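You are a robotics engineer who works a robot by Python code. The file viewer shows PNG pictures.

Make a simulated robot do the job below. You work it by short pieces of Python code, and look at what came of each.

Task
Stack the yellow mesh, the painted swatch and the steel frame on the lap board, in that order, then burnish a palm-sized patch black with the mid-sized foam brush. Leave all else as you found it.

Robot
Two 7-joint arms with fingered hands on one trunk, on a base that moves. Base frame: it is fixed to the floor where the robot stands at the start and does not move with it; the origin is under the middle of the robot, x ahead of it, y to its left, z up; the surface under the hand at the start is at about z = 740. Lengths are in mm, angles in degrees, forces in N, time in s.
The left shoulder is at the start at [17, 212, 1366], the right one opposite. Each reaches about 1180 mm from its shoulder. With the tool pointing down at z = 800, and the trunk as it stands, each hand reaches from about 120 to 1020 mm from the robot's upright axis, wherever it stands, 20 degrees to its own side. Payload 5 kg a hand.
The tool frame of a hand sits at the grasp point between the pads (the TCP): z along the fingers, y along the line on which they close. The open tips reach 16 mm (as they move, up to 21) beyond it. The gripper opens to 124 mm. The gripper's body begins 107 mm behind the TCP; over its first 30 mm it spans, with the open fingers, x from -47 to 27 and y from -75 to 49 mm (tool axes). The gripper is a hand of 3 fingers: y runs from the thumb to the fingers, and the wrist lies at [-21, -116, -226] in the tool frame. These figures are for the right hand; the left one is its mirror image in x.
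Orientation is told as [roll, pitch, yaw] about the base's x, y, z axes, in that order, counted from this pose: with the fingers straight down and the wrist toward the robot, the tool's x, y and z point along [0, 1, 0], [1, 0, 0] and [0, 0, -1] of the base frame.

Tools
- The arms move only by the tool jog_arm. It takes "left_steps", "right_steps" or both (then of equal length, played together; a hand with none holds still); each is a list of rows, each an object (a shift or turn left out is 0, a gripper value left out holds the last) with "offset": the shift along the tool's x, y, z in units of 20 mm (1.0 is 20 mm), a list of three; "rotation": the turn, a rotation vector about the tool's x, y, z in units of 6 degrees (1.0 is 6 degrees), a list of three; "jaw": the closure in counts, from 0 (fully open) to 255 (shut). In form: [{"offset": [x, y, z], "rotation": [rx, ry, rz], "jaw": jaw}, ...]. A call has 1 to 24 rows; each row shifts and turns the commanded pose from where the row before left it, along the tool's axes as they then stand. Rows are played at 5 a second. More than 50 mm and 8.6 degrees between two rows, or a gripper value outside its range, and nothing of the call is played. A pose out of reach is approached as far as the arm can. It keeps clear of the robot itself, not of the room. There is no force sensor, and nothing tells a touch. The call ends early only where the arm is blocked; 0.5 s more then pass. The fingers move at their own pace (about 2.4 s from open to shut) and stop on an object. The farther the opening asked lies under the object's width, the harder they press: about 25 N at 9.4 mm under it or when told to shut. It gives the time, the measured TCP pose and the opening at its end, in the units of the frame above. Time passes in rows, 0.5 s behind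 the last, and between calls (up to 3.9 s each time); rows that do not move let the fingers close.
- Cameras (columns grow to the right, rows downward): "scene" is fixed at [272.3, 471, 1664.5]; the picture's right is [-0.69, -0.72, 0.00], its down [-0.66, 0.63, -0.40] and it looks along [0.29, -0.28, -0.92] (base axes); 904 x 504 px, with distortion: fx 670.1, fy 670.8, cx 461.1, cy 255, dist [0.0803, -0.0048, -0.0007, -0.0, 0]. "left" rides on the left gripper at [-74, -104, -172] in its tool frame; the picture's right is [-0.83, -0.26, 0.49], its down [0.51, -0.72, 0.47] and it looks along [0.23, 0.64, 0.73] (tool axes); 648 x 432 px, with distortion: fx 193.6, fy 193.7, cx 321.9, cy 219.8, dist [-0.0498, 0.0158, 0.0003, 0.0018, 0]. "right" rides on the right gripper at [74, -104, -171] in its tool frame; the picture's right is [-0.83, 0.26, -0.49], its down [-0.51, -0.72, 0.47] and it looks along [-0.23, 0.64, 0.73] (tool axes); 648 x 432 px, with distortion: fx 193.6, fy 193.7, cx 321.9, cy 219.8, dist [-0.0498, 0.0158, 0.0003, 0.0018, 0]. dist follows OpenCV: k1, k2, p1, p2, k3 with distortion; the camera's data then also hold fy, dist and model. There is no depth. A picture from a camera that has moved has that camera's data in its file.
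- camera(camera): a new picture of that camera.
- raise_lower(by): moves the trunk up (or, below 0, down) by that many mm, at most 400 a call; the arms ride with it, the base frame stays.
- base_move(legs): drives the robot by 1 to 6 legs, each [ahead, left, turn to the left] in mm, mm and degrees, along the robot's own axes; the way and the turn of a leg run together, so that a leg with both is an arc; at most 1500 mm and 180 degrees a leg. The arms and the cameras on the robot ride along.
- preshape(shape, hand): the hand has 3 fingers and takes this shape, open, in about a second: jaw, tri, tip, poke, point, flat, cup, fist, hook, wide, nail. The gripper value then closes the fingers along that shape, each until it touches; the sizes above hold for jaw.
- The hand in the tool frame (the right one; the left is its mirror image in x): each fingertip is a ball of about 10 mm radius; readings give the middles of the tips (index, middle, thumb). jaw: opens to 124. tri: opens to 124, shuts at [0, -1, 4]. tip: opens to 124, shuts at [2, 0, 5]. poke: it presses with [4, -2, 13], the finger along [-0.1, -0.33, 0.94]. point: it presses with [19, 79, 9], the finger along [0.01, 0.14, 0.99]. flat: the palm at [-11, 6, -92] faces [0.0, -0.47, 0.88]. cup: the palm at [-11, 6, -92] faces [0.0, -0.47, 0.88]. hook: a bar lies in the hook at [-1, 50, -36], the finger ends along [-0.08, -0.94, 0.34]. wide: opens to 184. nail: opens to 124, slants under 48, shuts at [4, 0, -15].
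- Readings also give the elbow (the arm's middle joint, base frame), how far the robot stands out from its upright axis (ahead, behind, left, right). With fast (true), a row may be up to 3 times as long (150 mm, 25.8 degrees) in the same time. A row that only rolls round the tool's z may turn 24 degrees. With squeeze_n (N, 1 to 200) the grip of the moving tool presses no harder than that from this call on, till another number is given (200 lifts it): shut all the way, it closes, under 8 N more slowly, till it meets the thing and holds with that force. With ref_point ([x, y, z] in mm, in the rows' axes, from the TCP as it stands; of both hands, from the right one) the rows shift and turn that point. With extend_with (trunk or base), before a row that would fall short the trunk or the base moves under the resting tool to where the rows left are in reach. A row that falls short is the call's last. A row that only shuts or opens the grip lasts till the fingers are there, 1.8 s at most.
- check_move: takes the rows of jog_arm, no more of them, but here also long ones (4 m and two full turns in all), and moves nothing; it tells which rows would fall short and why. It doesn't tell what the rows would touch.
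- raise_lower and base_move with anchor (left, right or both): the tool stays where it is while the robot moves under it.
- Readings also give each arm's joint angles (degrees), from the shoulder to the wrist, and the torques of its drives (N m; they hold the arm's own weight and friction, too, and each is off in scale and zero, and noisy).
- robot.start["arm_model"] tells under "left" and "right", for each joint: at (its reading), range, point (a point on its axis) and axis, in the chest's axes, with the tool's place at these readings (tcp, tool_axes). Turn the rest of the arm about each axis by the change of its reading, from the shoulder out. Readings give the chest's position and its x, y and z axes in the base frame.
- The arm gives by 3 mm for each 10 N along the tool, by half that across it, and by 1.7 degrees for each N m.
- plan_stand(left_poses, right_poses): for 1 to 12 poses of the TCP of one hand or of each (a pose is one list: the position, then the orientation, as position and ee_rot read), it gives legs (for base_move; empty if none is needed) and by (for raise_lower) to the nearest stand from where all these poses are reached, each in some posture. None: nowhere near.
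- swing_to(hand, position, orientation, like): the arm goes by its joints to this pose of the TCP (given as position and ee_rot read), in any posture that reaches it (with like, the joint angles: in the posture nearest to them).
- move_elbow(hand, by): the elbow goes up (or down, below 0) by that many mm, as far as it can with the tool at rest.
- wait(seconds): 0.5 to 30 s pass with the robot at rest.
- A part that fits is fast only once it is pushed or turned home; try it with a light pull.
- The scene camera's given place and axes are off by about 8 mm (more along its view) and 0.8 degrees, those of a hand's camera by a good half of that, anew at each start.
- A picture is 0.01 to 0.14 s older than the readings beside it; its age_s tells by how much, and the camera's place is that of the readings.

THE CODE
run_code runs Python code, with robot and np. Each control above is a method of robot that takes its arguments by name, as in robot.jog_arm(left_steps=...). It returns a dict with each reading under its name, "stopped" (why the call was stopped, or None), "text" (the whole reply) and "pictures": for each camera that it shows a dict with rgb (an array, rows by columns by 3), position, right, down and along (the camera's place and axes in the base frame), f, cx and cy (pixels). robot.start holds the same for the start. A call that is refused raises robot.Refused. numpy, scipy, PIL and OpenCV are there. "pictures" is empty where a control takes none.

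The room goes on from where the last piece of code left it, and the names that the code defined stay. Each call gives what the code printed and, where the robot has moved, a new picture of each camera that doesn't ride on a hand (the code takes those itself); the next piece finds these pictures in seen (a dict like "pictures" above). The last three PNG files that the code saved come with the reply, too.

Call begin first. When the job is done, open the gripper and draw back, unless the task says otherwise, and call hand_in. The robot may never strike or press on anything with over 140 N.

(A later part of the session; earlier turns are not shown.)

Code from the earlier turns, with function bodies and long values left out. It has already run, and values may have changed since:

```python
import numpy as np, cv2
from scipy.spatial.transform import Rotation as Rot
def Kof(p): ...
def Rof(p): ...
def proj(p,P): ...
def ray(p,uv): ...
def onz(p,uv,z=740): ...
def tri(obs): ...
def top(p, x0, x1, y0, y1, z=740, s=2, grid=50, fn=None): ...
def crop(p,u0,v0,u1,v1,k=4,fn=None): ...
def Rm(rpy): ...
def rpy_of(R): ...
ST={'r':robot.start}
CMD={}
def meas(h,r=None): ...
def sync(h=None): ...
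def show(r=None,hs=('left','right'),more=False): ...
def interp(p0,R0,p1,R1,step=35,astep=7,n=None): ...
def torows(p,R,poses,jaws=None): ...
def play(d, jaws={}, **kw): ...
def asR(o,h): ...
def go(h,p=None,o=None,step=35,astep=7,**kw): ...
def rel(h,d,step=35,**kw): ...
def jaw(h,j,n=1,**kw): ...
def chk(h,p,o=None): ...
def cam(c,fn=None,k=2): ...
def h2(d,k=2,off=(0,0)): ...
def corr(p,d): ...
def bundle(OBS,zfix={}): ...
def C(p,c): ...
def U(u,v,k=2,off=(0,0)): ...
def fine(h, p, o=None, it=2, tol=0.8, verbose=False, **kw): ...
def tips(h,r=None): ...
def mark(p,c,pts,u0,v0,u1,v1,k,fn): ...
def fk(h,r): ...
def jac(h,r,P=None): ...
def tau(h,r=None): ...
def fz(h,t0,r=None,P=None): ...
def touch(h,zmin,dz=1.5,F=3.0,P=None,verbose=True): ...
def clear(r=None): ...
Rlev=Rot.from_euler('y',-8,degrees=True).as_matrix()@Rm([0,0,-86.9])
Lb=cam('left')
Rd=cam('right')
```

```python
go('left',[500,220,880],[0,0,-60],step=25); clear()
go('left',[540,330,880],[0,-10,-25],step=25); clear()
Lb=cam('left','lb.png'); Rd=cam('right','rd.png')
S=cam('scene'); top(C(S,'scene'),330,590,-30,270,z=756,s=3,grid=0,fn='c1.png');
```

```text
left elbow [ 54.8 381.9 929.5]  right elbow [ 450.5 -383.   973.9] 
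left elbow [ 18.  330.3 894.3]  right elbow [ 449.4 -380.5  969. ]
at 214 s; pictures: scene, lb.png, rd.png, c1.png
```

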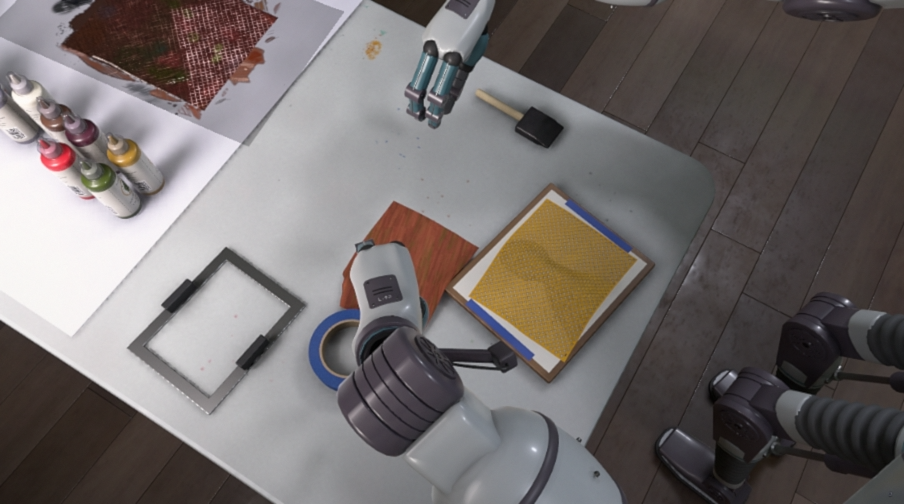

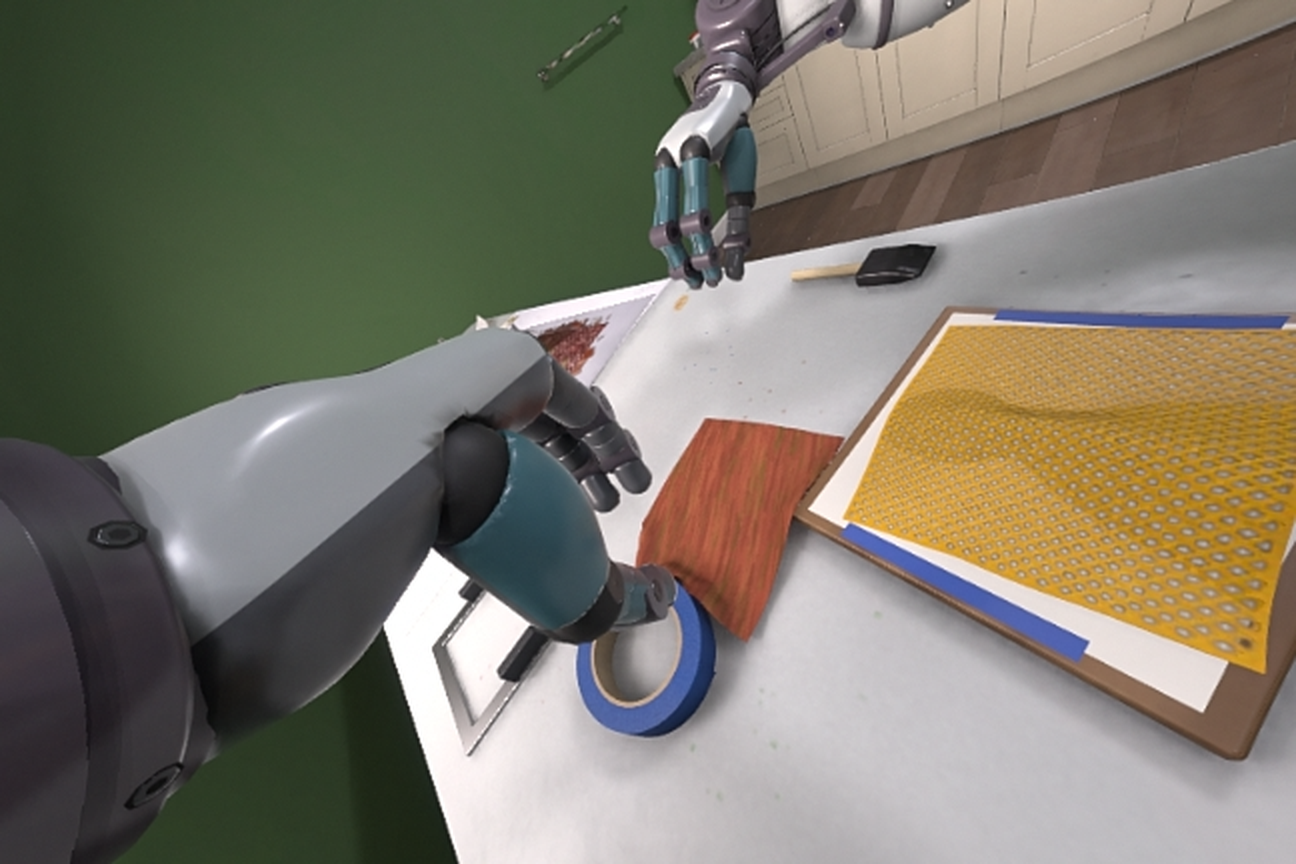

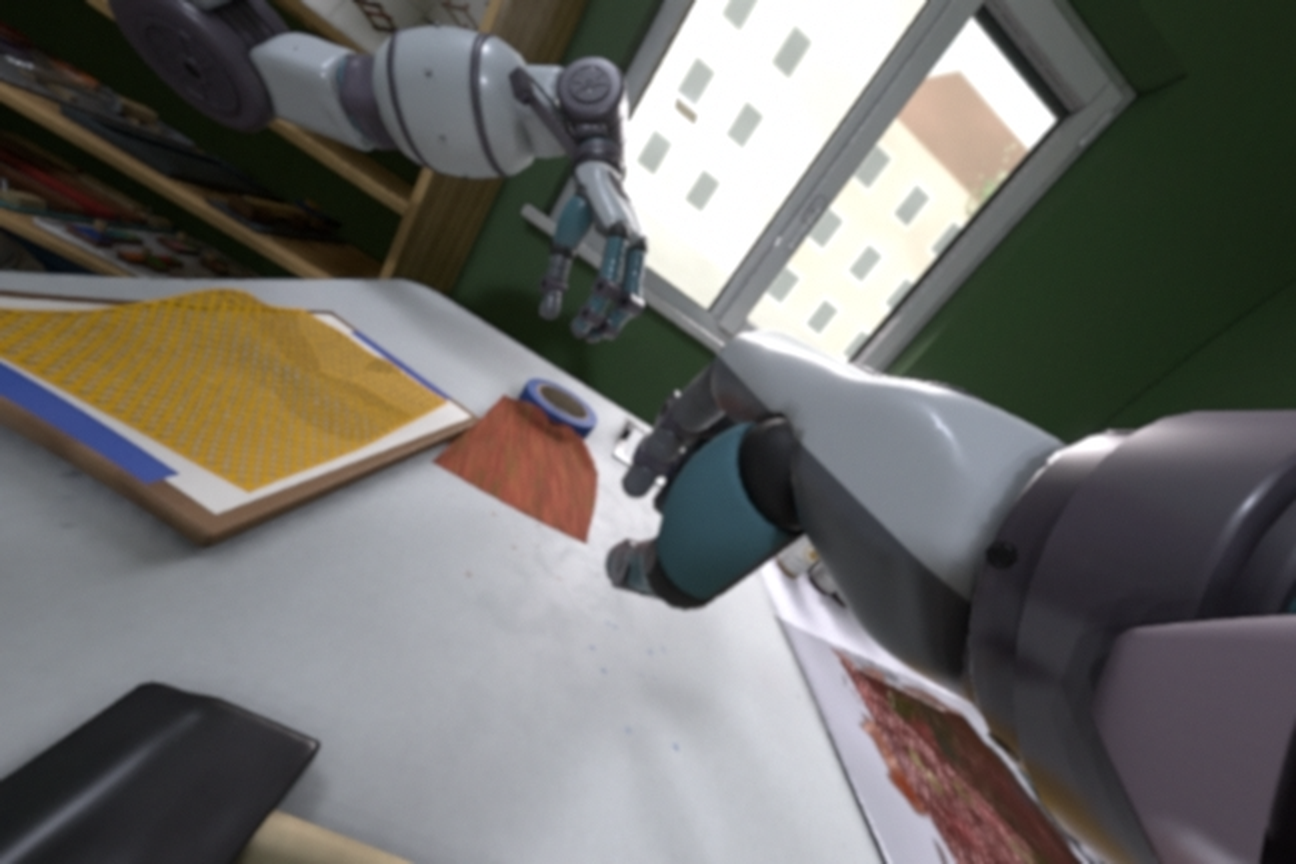

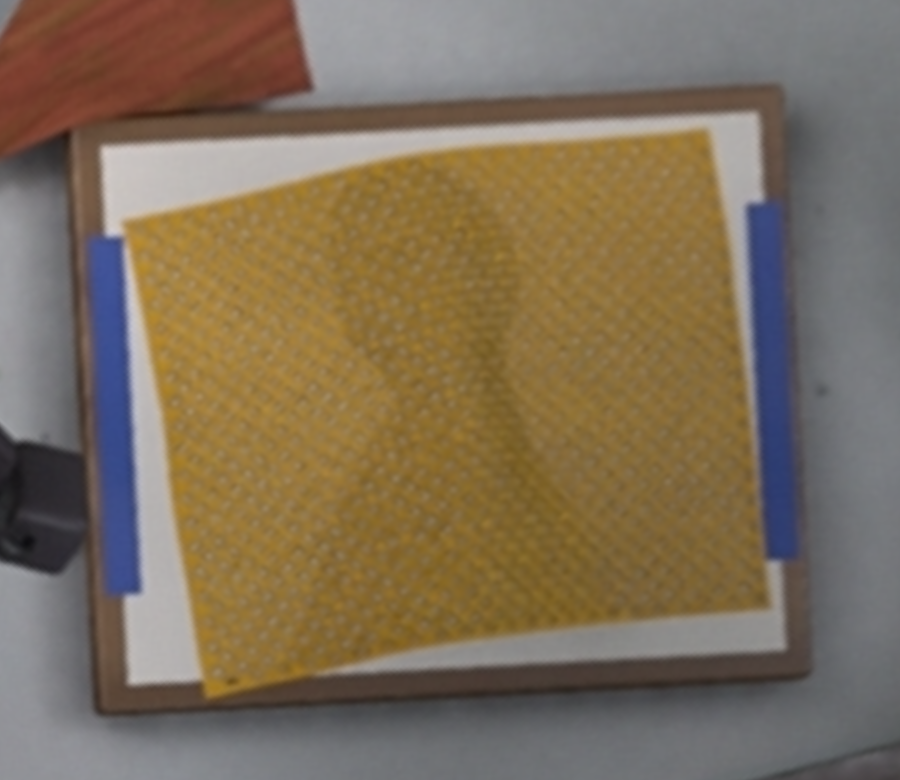

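```python
def tilt(R,a): return R@Rot.from_euler('x',a,degrees=True).as_matrix()
jaw('left',80)
go('left',[480,200,850],[0,0,-60],step=25); clear()
go('left',[418,113,800],tilt(Rm([0,0,-82]),-0.8),step=20); clear()
go('left',[418,113,777],step=6)
print(touch('left',763,F=3,dz=1.2)); show(hs=['left'],more=True)
jaw('left',58); show(hs=['left'],more=True)
Lb=cam('left'); top(C(Lb,'left'),330,590,-30,270,z=756,s=3,grid=0,fn='c1.png'); Rd=cam('right'); crop(Rd,0,100,300,300,4,'c2.png');
```

```text
left elbow [ 31.8 364.6 919.9]  right elbow [ 448.1 -379.3  971.1] 
left elbow [  6.1 353.6 906.9]  right elbow [ 449.3 -385.3  971.4] 
 z 773.4 [418.6, 112.4, 774.2] F -0.1
 z 772.2 [418.0, 113.0, 773.4] F 0.4
 z 771.0 [419.7, 112.3, 772.8] F -0.4
 z 769.8 [416.9, 112.3, 771.9] F 0.3
 z 768.6 [419.9, 112.6, 771.1] F 2.2
 z 767.4 [420.2, 112.9, 770.6] F 4.7
True
left [420.2, 112.9, 770.6] [0.0, -1.2, -82.2] w 83.4 jaw err [ 2.2 -0.1  3.2]
   q [6.2, 37.4, 5.8, 126.4, 72.7, -86.7, -60.6] tau [3.45, 18.4, 6.75, 9.2, 0.46, 0.26, 0.02] elb [6.0, 345.8, 905.7] tips [[-8.1, 51.9, 4.7], [15.8, 51.4, 5.2], [0.2, -52.9, 3.9]]
left [419.9, 113.3, 771.1] [0.2, -0.7, -82.3] w 97.0 jaw err [1.9 0.3 3.7]
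   q [6.2, 37.5, 5.7, 126.6, 72.3, -86.7, -60.4] tau [3.1, 18.48, 6.62, 9.75, 0.99, 0.26, 0.05] elb [4.5, 348.6, 905.5] tips [[-8.1, 55.4, 5.3], [15.5, 59.1, 5.7], [-0.3, -60.2, 3.7]]
at 225 s; pictures: scene, c1.png, c2.png
```

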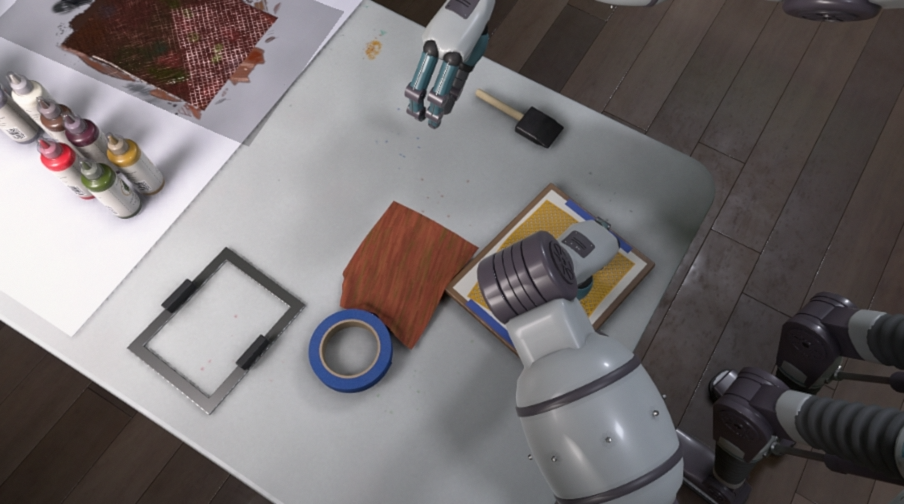

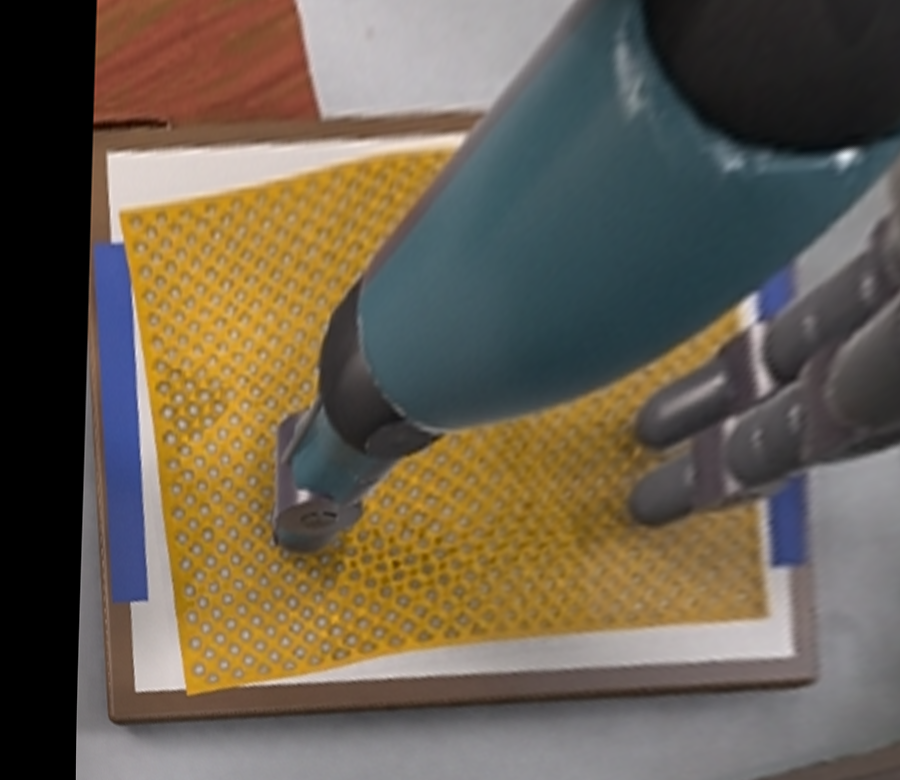

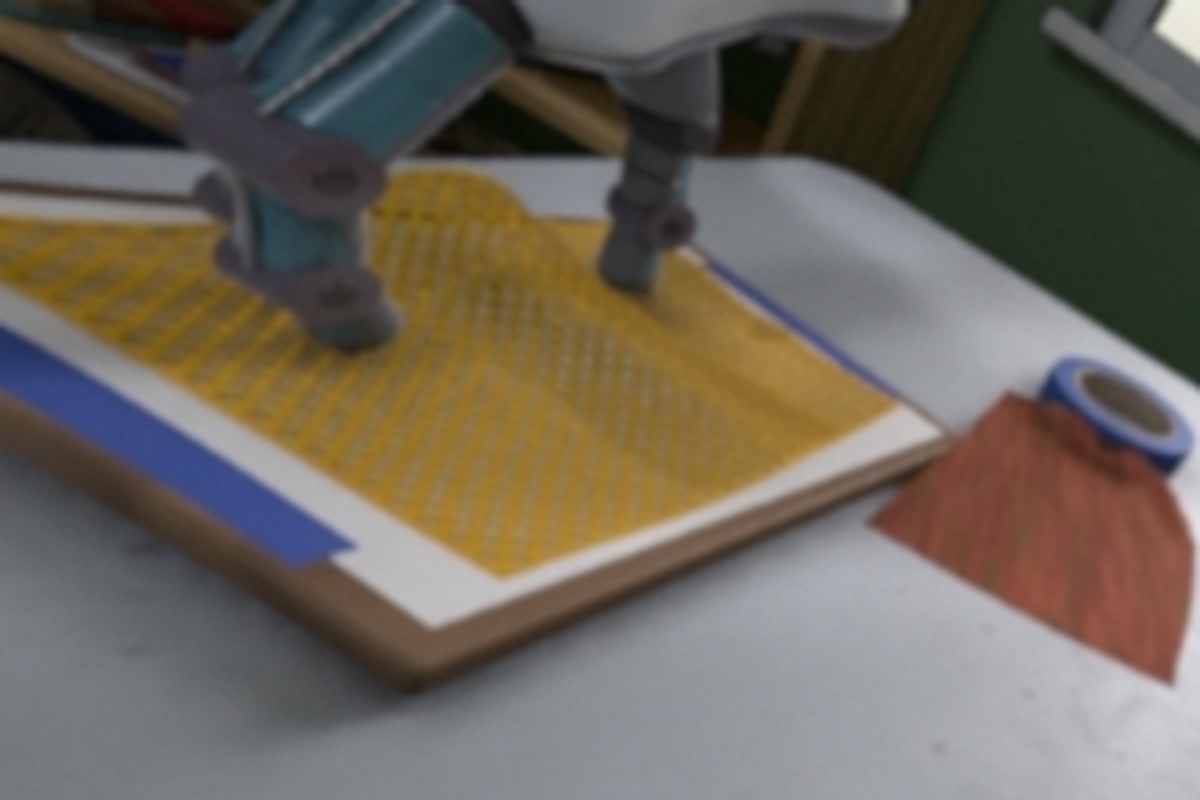

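```python
def rot_about(h,c,a,d=(0,0,0),n=4):
    p,R=CMD[h]; c=np.array([c[0],c[1],p[2]]); poses=[]
    for i in range(1,n+1):
        Q=Rot.from_euler('z',a*i/n,degrees=True).as_matrix(); poses.append((c+Q@(p-c)+np.array(d)*i/n,Q@R))
    return play({h:poses})
rot_about('left',(453,122),-4.5,(3,-1,0),n=5)
rel('left',[0,0,50],step=8)
go('left',[500,220,880],[0,0,-60],step=25)
go('left',[540,330,880],[0,-10,-25],step=25); clear()
Lb=cam('left'); crop(Lb,380,130,648,400,4,'c3.png'); Rd=cam('right'); crop(Rd,0,100,300,300,4,'c2.png')
S=cam('scene'); top(C(S,'scene'),330,590,-30,270,z=756,s=3,grid=0,fn='c1.png');
```

```text
left elbow [ 21.1 332.6 894.2]  right elbow [ 447.1 -381.3  971.7]
at 232 s; pictures: scene, c3.png, c2.png, c1.png
```

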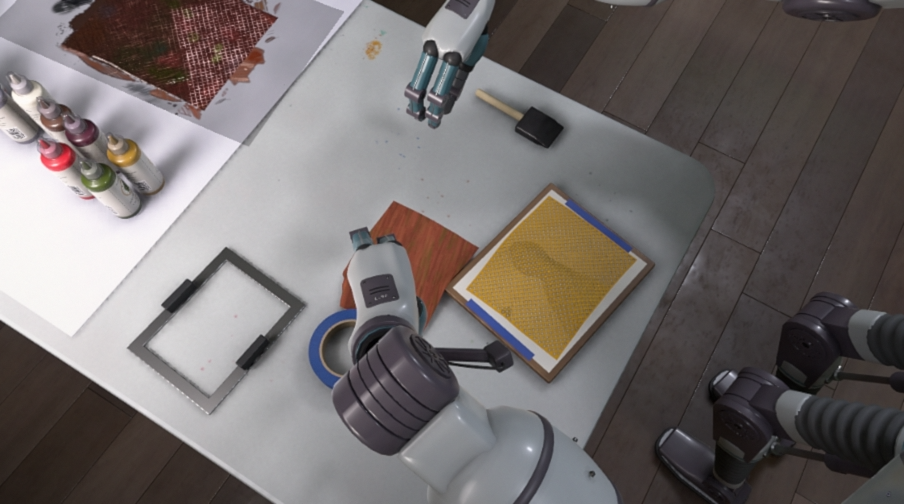

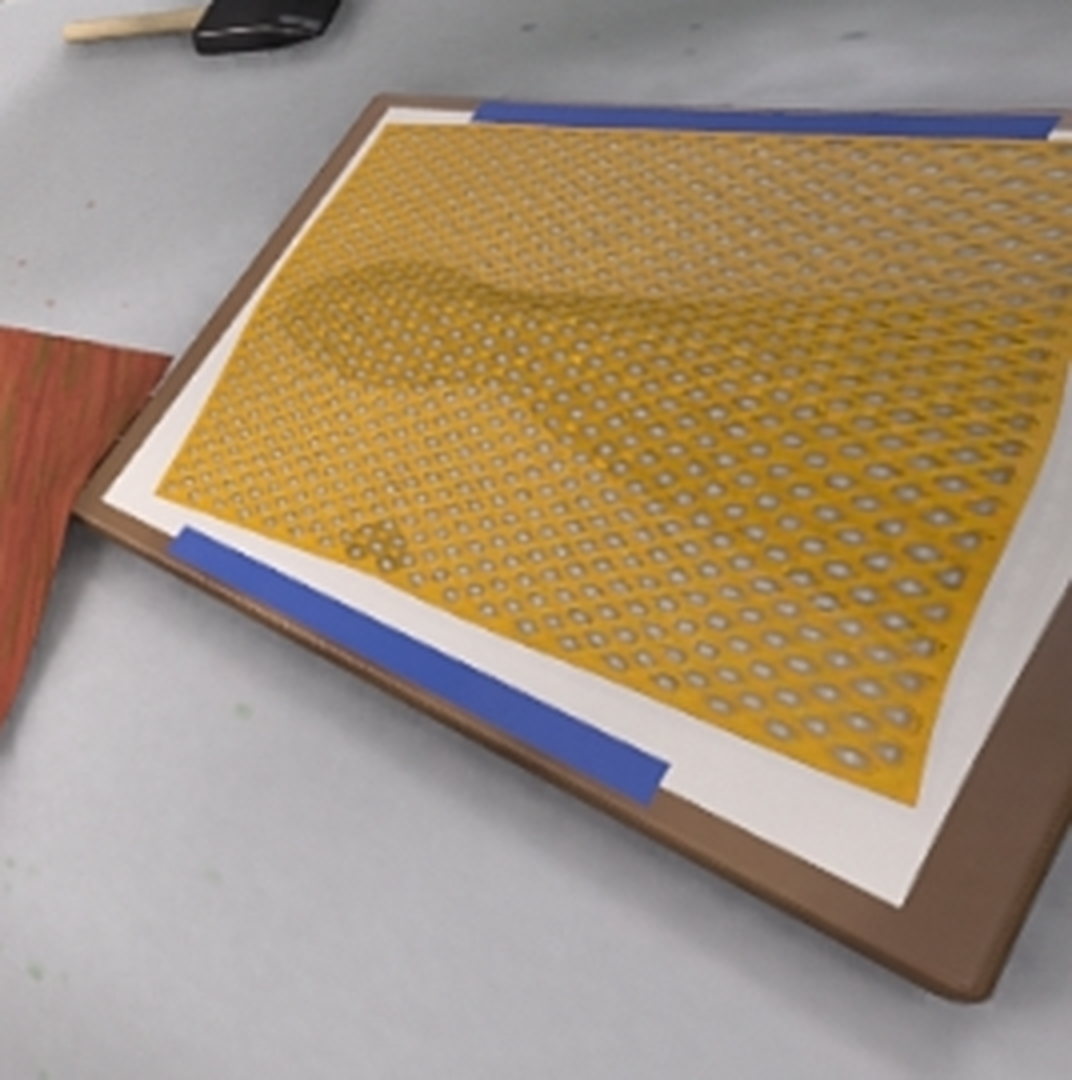

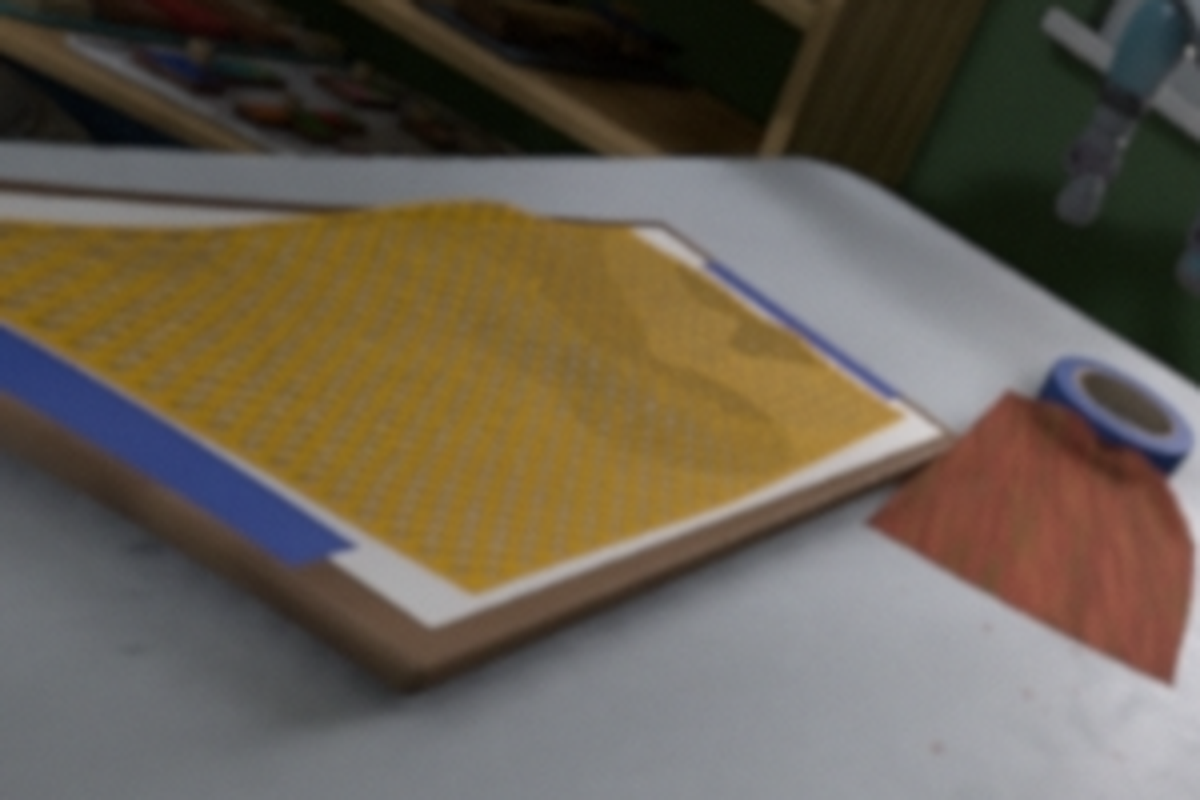

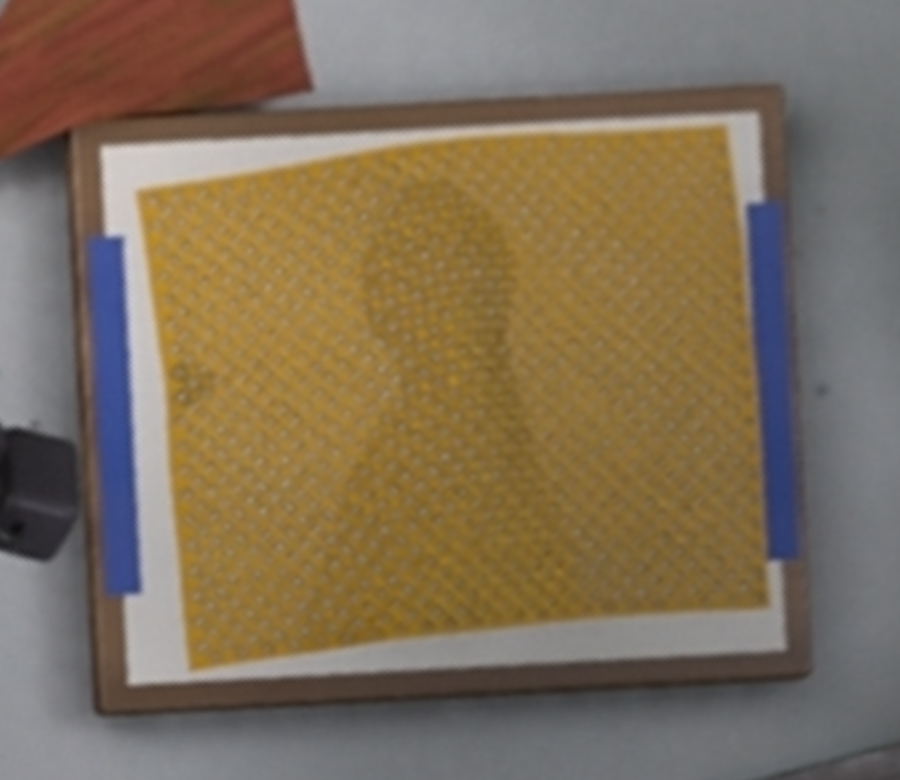

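```python
jaw('left',235)
go('left',[480,200,850],[0,0,-40],step=25)
Rp=Rm([0,0,-20])
for x,y in [(398,116),(440,120),(490,124)]:
    go('left',[x,y,800],Rp,step=20); go('left',[x,y,774],step=5); go('left',[x,y,767.5],step=2)
    r=robot.wait(seconds=1.5); ST['r']=r; show(hs=['left']); print(tau('left'))
    if x==398:
        Rd=cam('right'); crop(Rd,0,100,300,300,4,'c3.png')
    go('left',[x,y,800],step=10)
clear()
go('left',[500,220,880],[0,0,-30],step=25)
go('left',[540,330,880],[0,-10,-25],step=25); clear()
Rd=cam('right'); crop(Rd,0,100,300,300,4,'c2.png')
S=cam('scene'); top(C(S,'scene'),330,590,-30,270,z=756,s=3,grid=0,fn='c1.png');
```

```text
left [398.2, 114.0, 771.5] [-0.4, -0.1, -20.3] w 11.1 jaw err [ 0.2 -2.   4. ]
[-8.02  9.45  2.76 10.59  0.09  0.43 -0.08]
left [440.6, 119.4, 772.1] [0.0, 0.0, -20.2] w 10.2 jaw err [ 0.6 -0.6  4.6]
[-2.8  10.5   2.56 11.88  0.36  0.68  0.11]
left [491.6, 121.4, 770.4] [-0.1, 0.0, -20.2] w 10.8 jaw err [ 1.6 -2.6  2.9]
[ 2.8  11.32  3.45 13.15  0.23  0.81  0.11]
left elbow [-11.6 221.8 842.3]  right elbow [ 447.9 -380.   971.7] 
left elbow [ 34.4 311.2 876.2]  right elbow [ 449.3 -382.5  969.7]
at 260 s; pictures: scene, c3.png, c2.png, c1.png
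```

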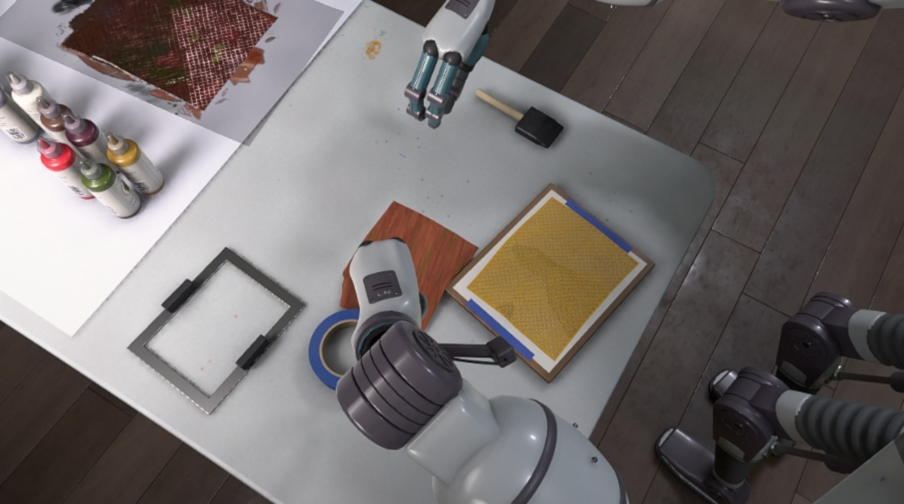

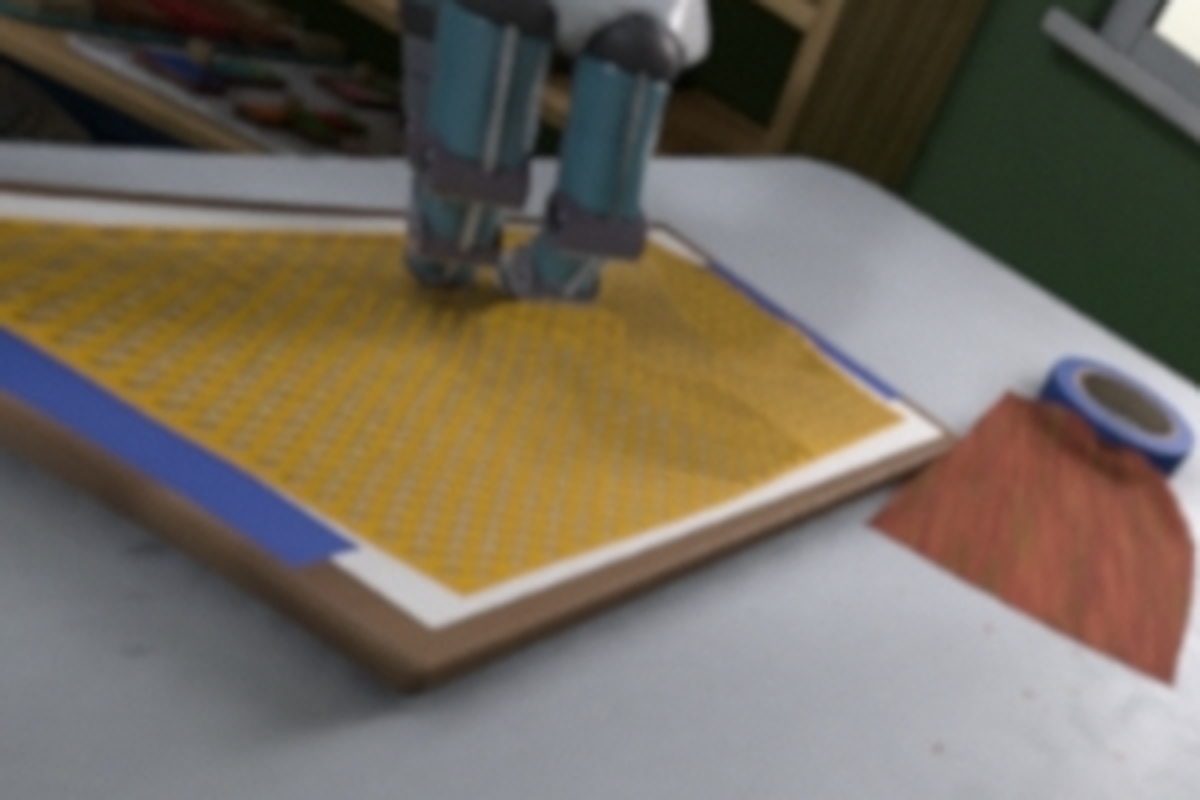

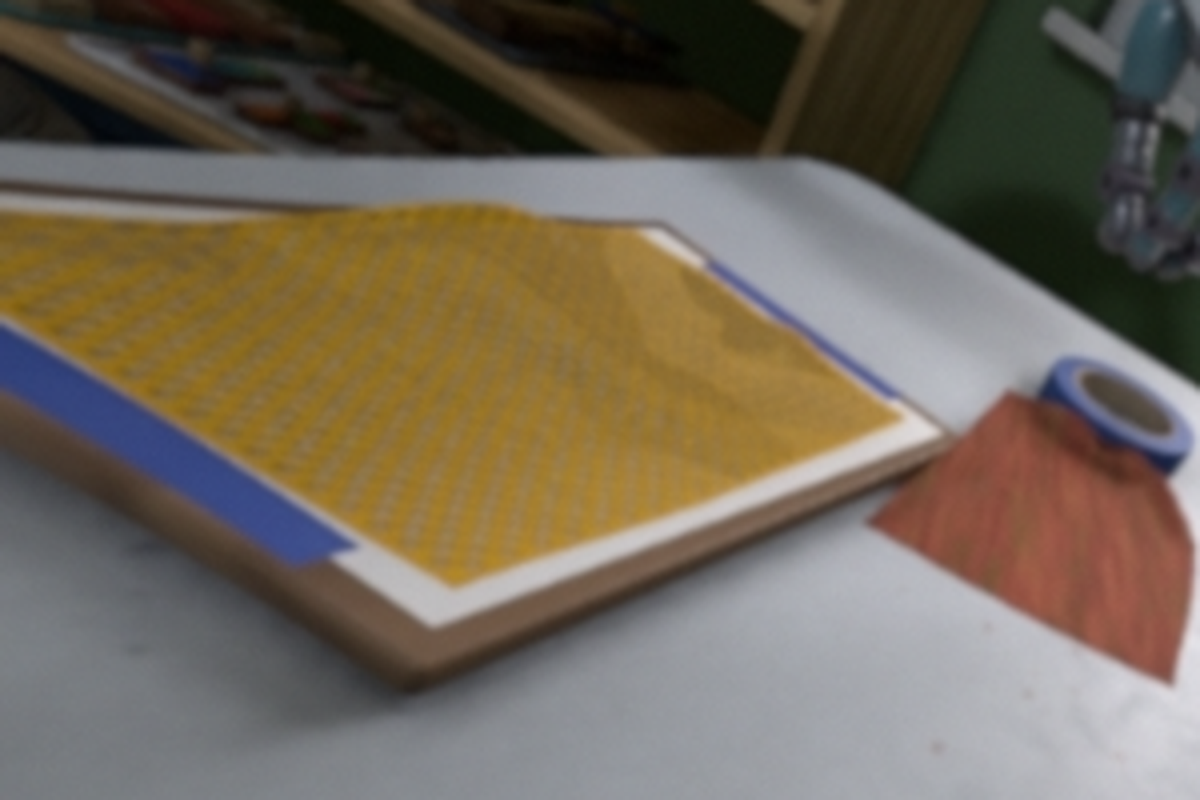

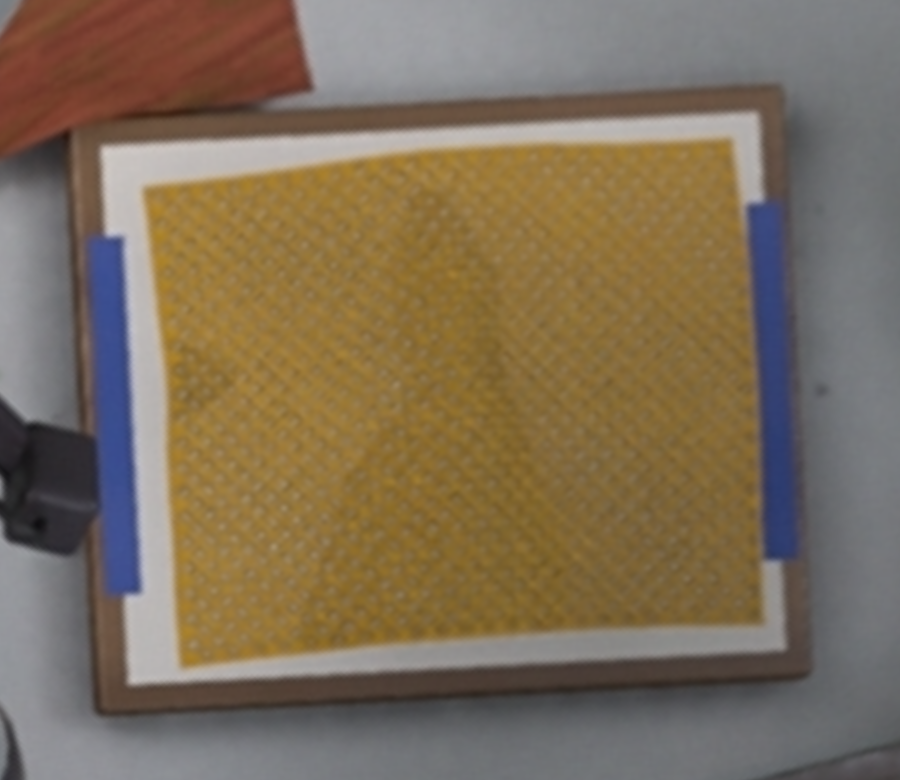

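```python
go('left',[700,440,860],[0,0,-20],step=25); clear()
go('left',[740,470,830],[0,-10,-70],step=25); clear(); show(hs=['left'])
Lc=cam('left','lc.png')
go('right',[800,120,860],[0,-30,105],step=25)
Rd=cam('right','rd.png')
```

```text
left elbow [196.5 377.2 946.3]  right elbow [ 450.1 -380.4  970.4] 
left elbow [ 335.6  383.1 1036.4]  right elbow [ 447.5 -383.7  969.3] 
left [738.3, 470.5, 832.1] [0.0, -10.1, -70.1] w 9.2 jaw err [-1.7  0.5  2.1]
at 266 s; pictures: scene, lc.png, rd.png
```

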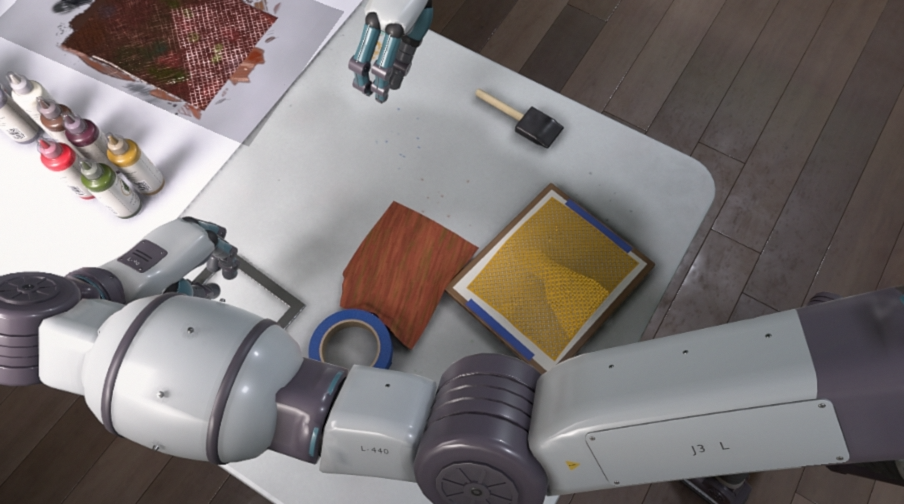

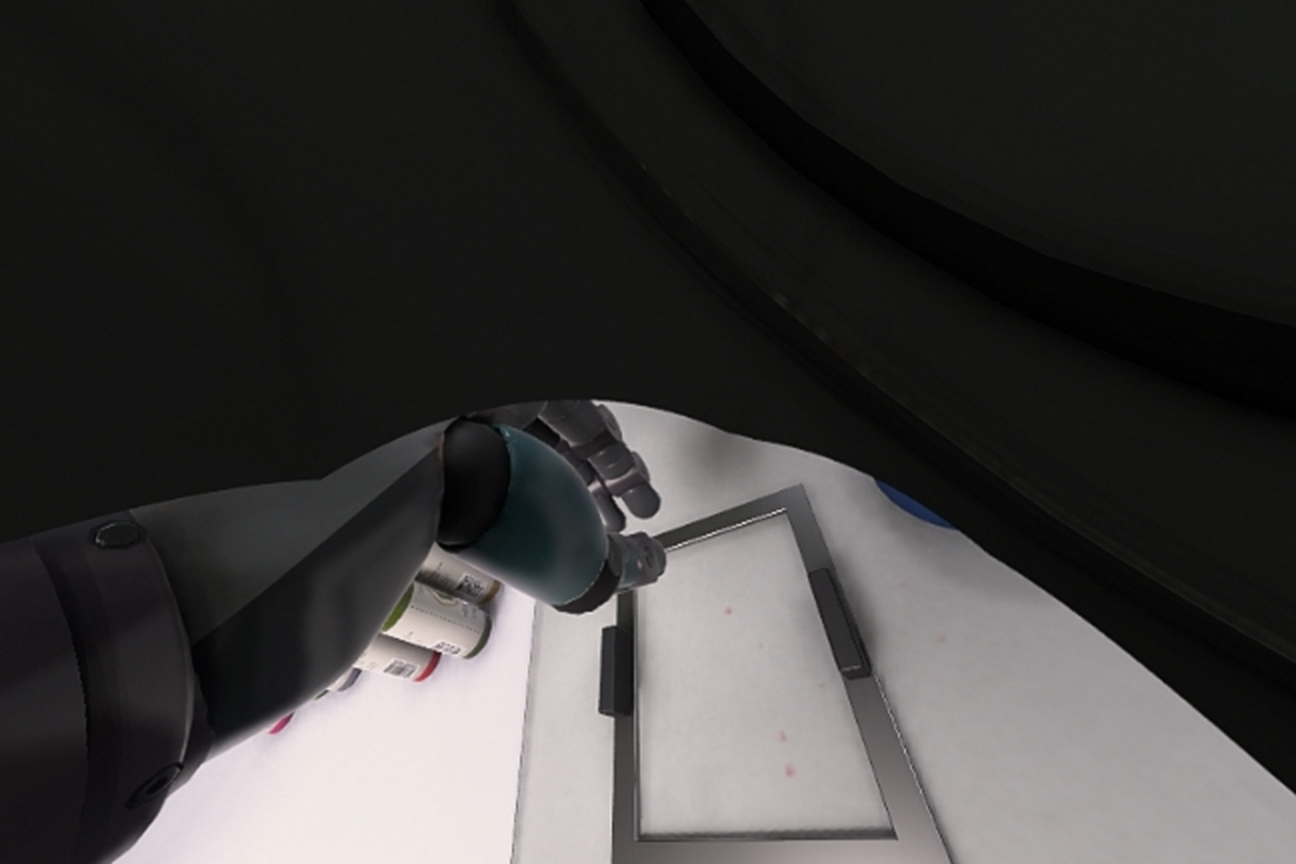

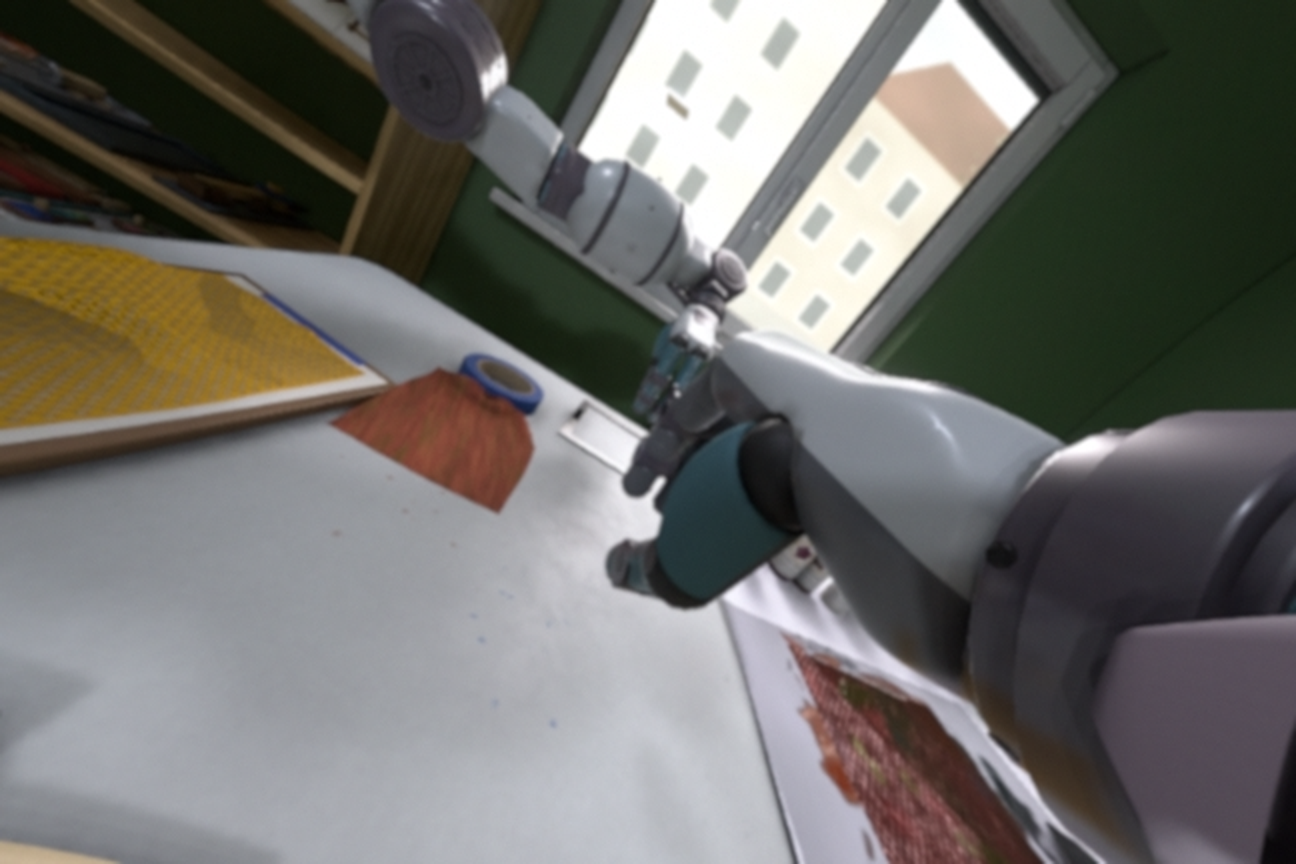

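```python
go('left',[730,420,840],[0,0,-30],step=25); clear(); show(hs=['left'],more=True)
Lc=cam('left','lc.png')
go('right',[760,0,880],[0,-20,70],step=25)
go('left',[680,420,815],[0,-10,-40],step=25); clear(); show(hs=['left'],more=True)
Ld=cam('left','ld.png')
```

```text
left elbow [229.7 375.2 953.1]  right elbow [ 498.1 -305.5 1052.2] 
left [730.6, 418.1, 841.3] [-0.2, 0.1, -29.8] w 9.2 jaw err [ 0.6 -1.9  1.3]
   q [42.1, 41.3, 10.4, 82.0, 61.1, -81.1, -41.2] tau [23.06, 28.13, 8.92, 11.24, 0.9, 0.68, 0.09] elb [229.7, 375.2, 953.1] tips [[-7.8, 14.1, 4.8], [15.8, 14.5, 3.6], [0.0, -16.0, 4.6]]
left elbow [179.3 365.9 926.5]  right elbow [ 441.9 -530.  1010.2] 
left [682.9, 418.3, 817.8] [0.1, -10.0, -39.8] w 9.2 jaw err [ 2.9 -1.7  2.8]
   q [33.2, 39.3, 19.6, 83.3, 73.4, -80.3, -57.5] tau [19.22, 29.61, 7.87, 11.74, 1.12, 0.52, 0.15] elb [179.3, 365.9, 926.5] tips [[-7.8, 14.1, 4.8], [15.8, 14.5, 3.6], [0.0, -16.0, 4.6]]
at 270 s; pictures: scene, lc.png, ld.png
```

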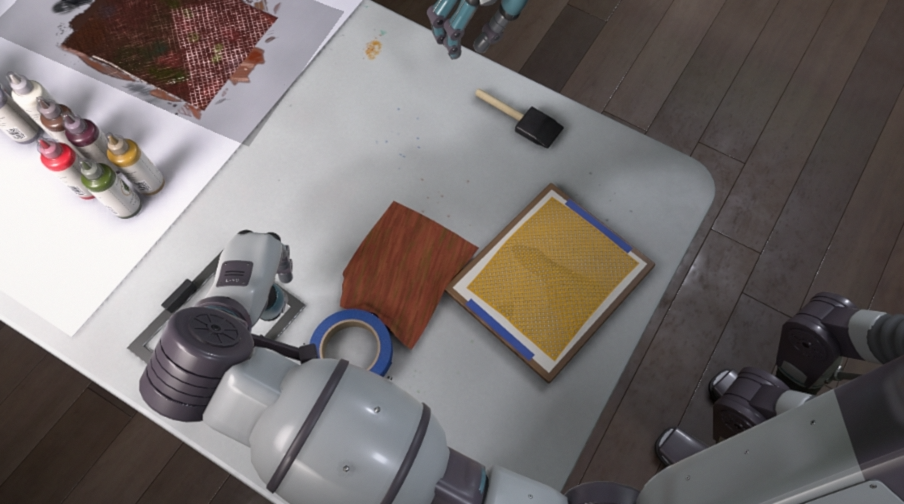

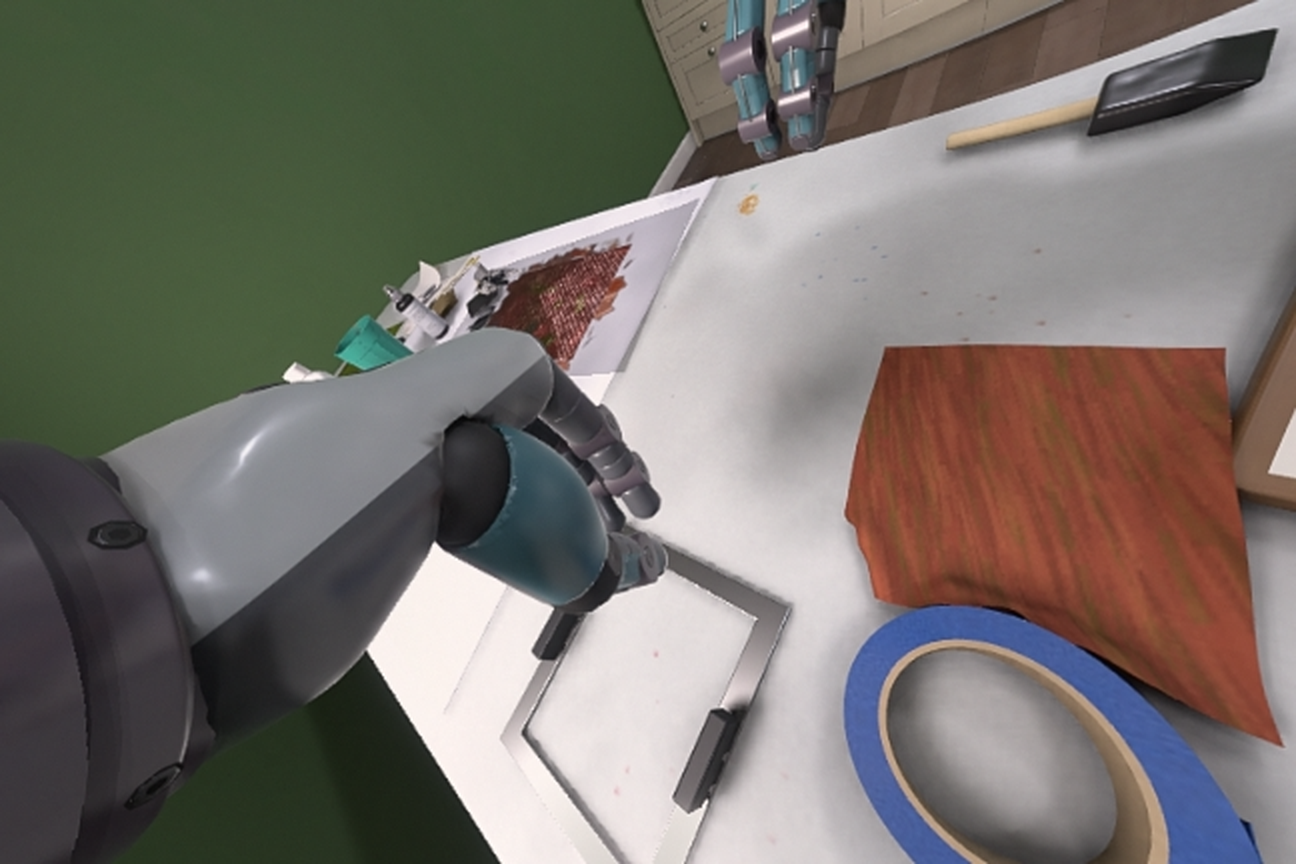

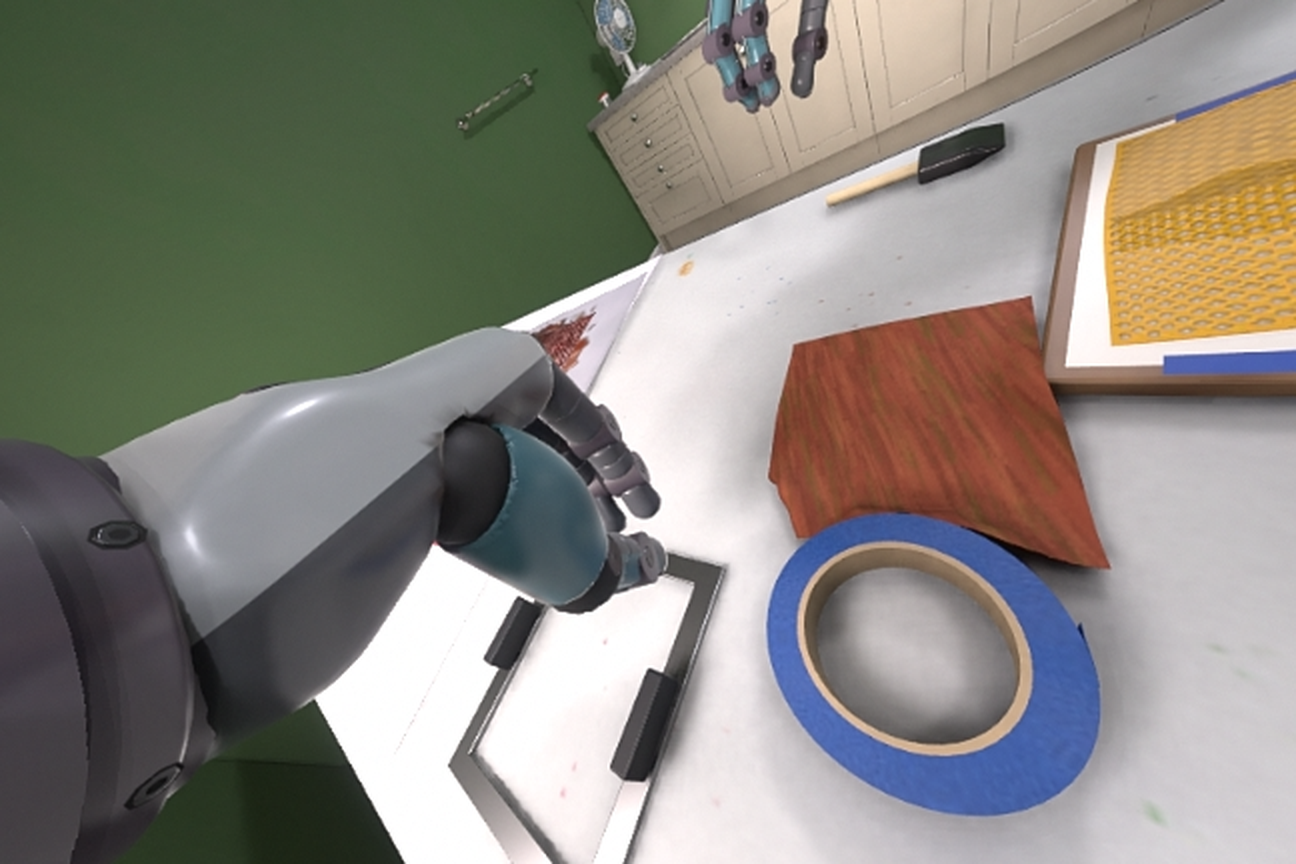

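```python
go('right',[800,-60,850],[0,-25,75],step=25)
jaw('left',110)
go('left',[680,350,850],[0,0,-10],step=25)
go('left',[631,205,800],tilt(Rm([0,0,15]),-0.8),step=20); clear()
go('left',[631,205,765],step=6)
print(touch('left',750,F=3,dz=1.2)); show(hs=['left'],more=True); clear()
S=cam('scene'); 
rel('left',[12,-14,0],step=3); show(hs=['left'])
Lc=cam('left','lc.png'); Rd=cam('right','rd.png')
```

```text
left elbow [114.2 215.6 829.8]  right elbow [ 428.  -543.2  995. ] 
 z 761.4 [631.3, 206.1, 765.3] F 0.4
 z 760.2 [631.6, 204.5, 763.6] F 0.1
 z 759.0 [630.6, 205.3, 760.6] F 0.1
 z 757.8 [631.4, 204.4, 759.4] F -0.0
 z 756.6 [630.2, 204.8, 758.7] F 0.3
 z 755.4 [630.8, 206.1, 757.2] F 0.2
 z 754.2 [632.2, 205.5, 756.6] F 0.6
 z 753.0 [632.2, 205.5, 756.5] F 2.7
 z 751.8 [632.5, 205.0, 756.3] F 4.5
True
left [632.5, 205.0, 756.3] [-0.2, -0.5, 14.8] w 71.1 jaw err [1.5 0.  4.5]
   q [21.0, 18.5, 6.2, 117.1, 9.6, -79.2, 17.1] tau [11.75, 12.03, 2.67, 11.55, -0.08, 0.68, 0.09] elb [99.8, 211.4, 825.6] tips [[-8.4, 44.7, 4.9], [15.5, 44.7, 4.8], [0.9, -47.3, 4.3]]
left elbow [ 99.8 211.4 825.6]  right elbow [ 428.  -543.2  995. ] 
left [644.2, 191.0, 756.5] [-0.2, -0.5, 14.8] w 70.6 jaw err [1.2 0.  4.7]
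at 286 s; pictures: scene, lc.png, rd.png
```

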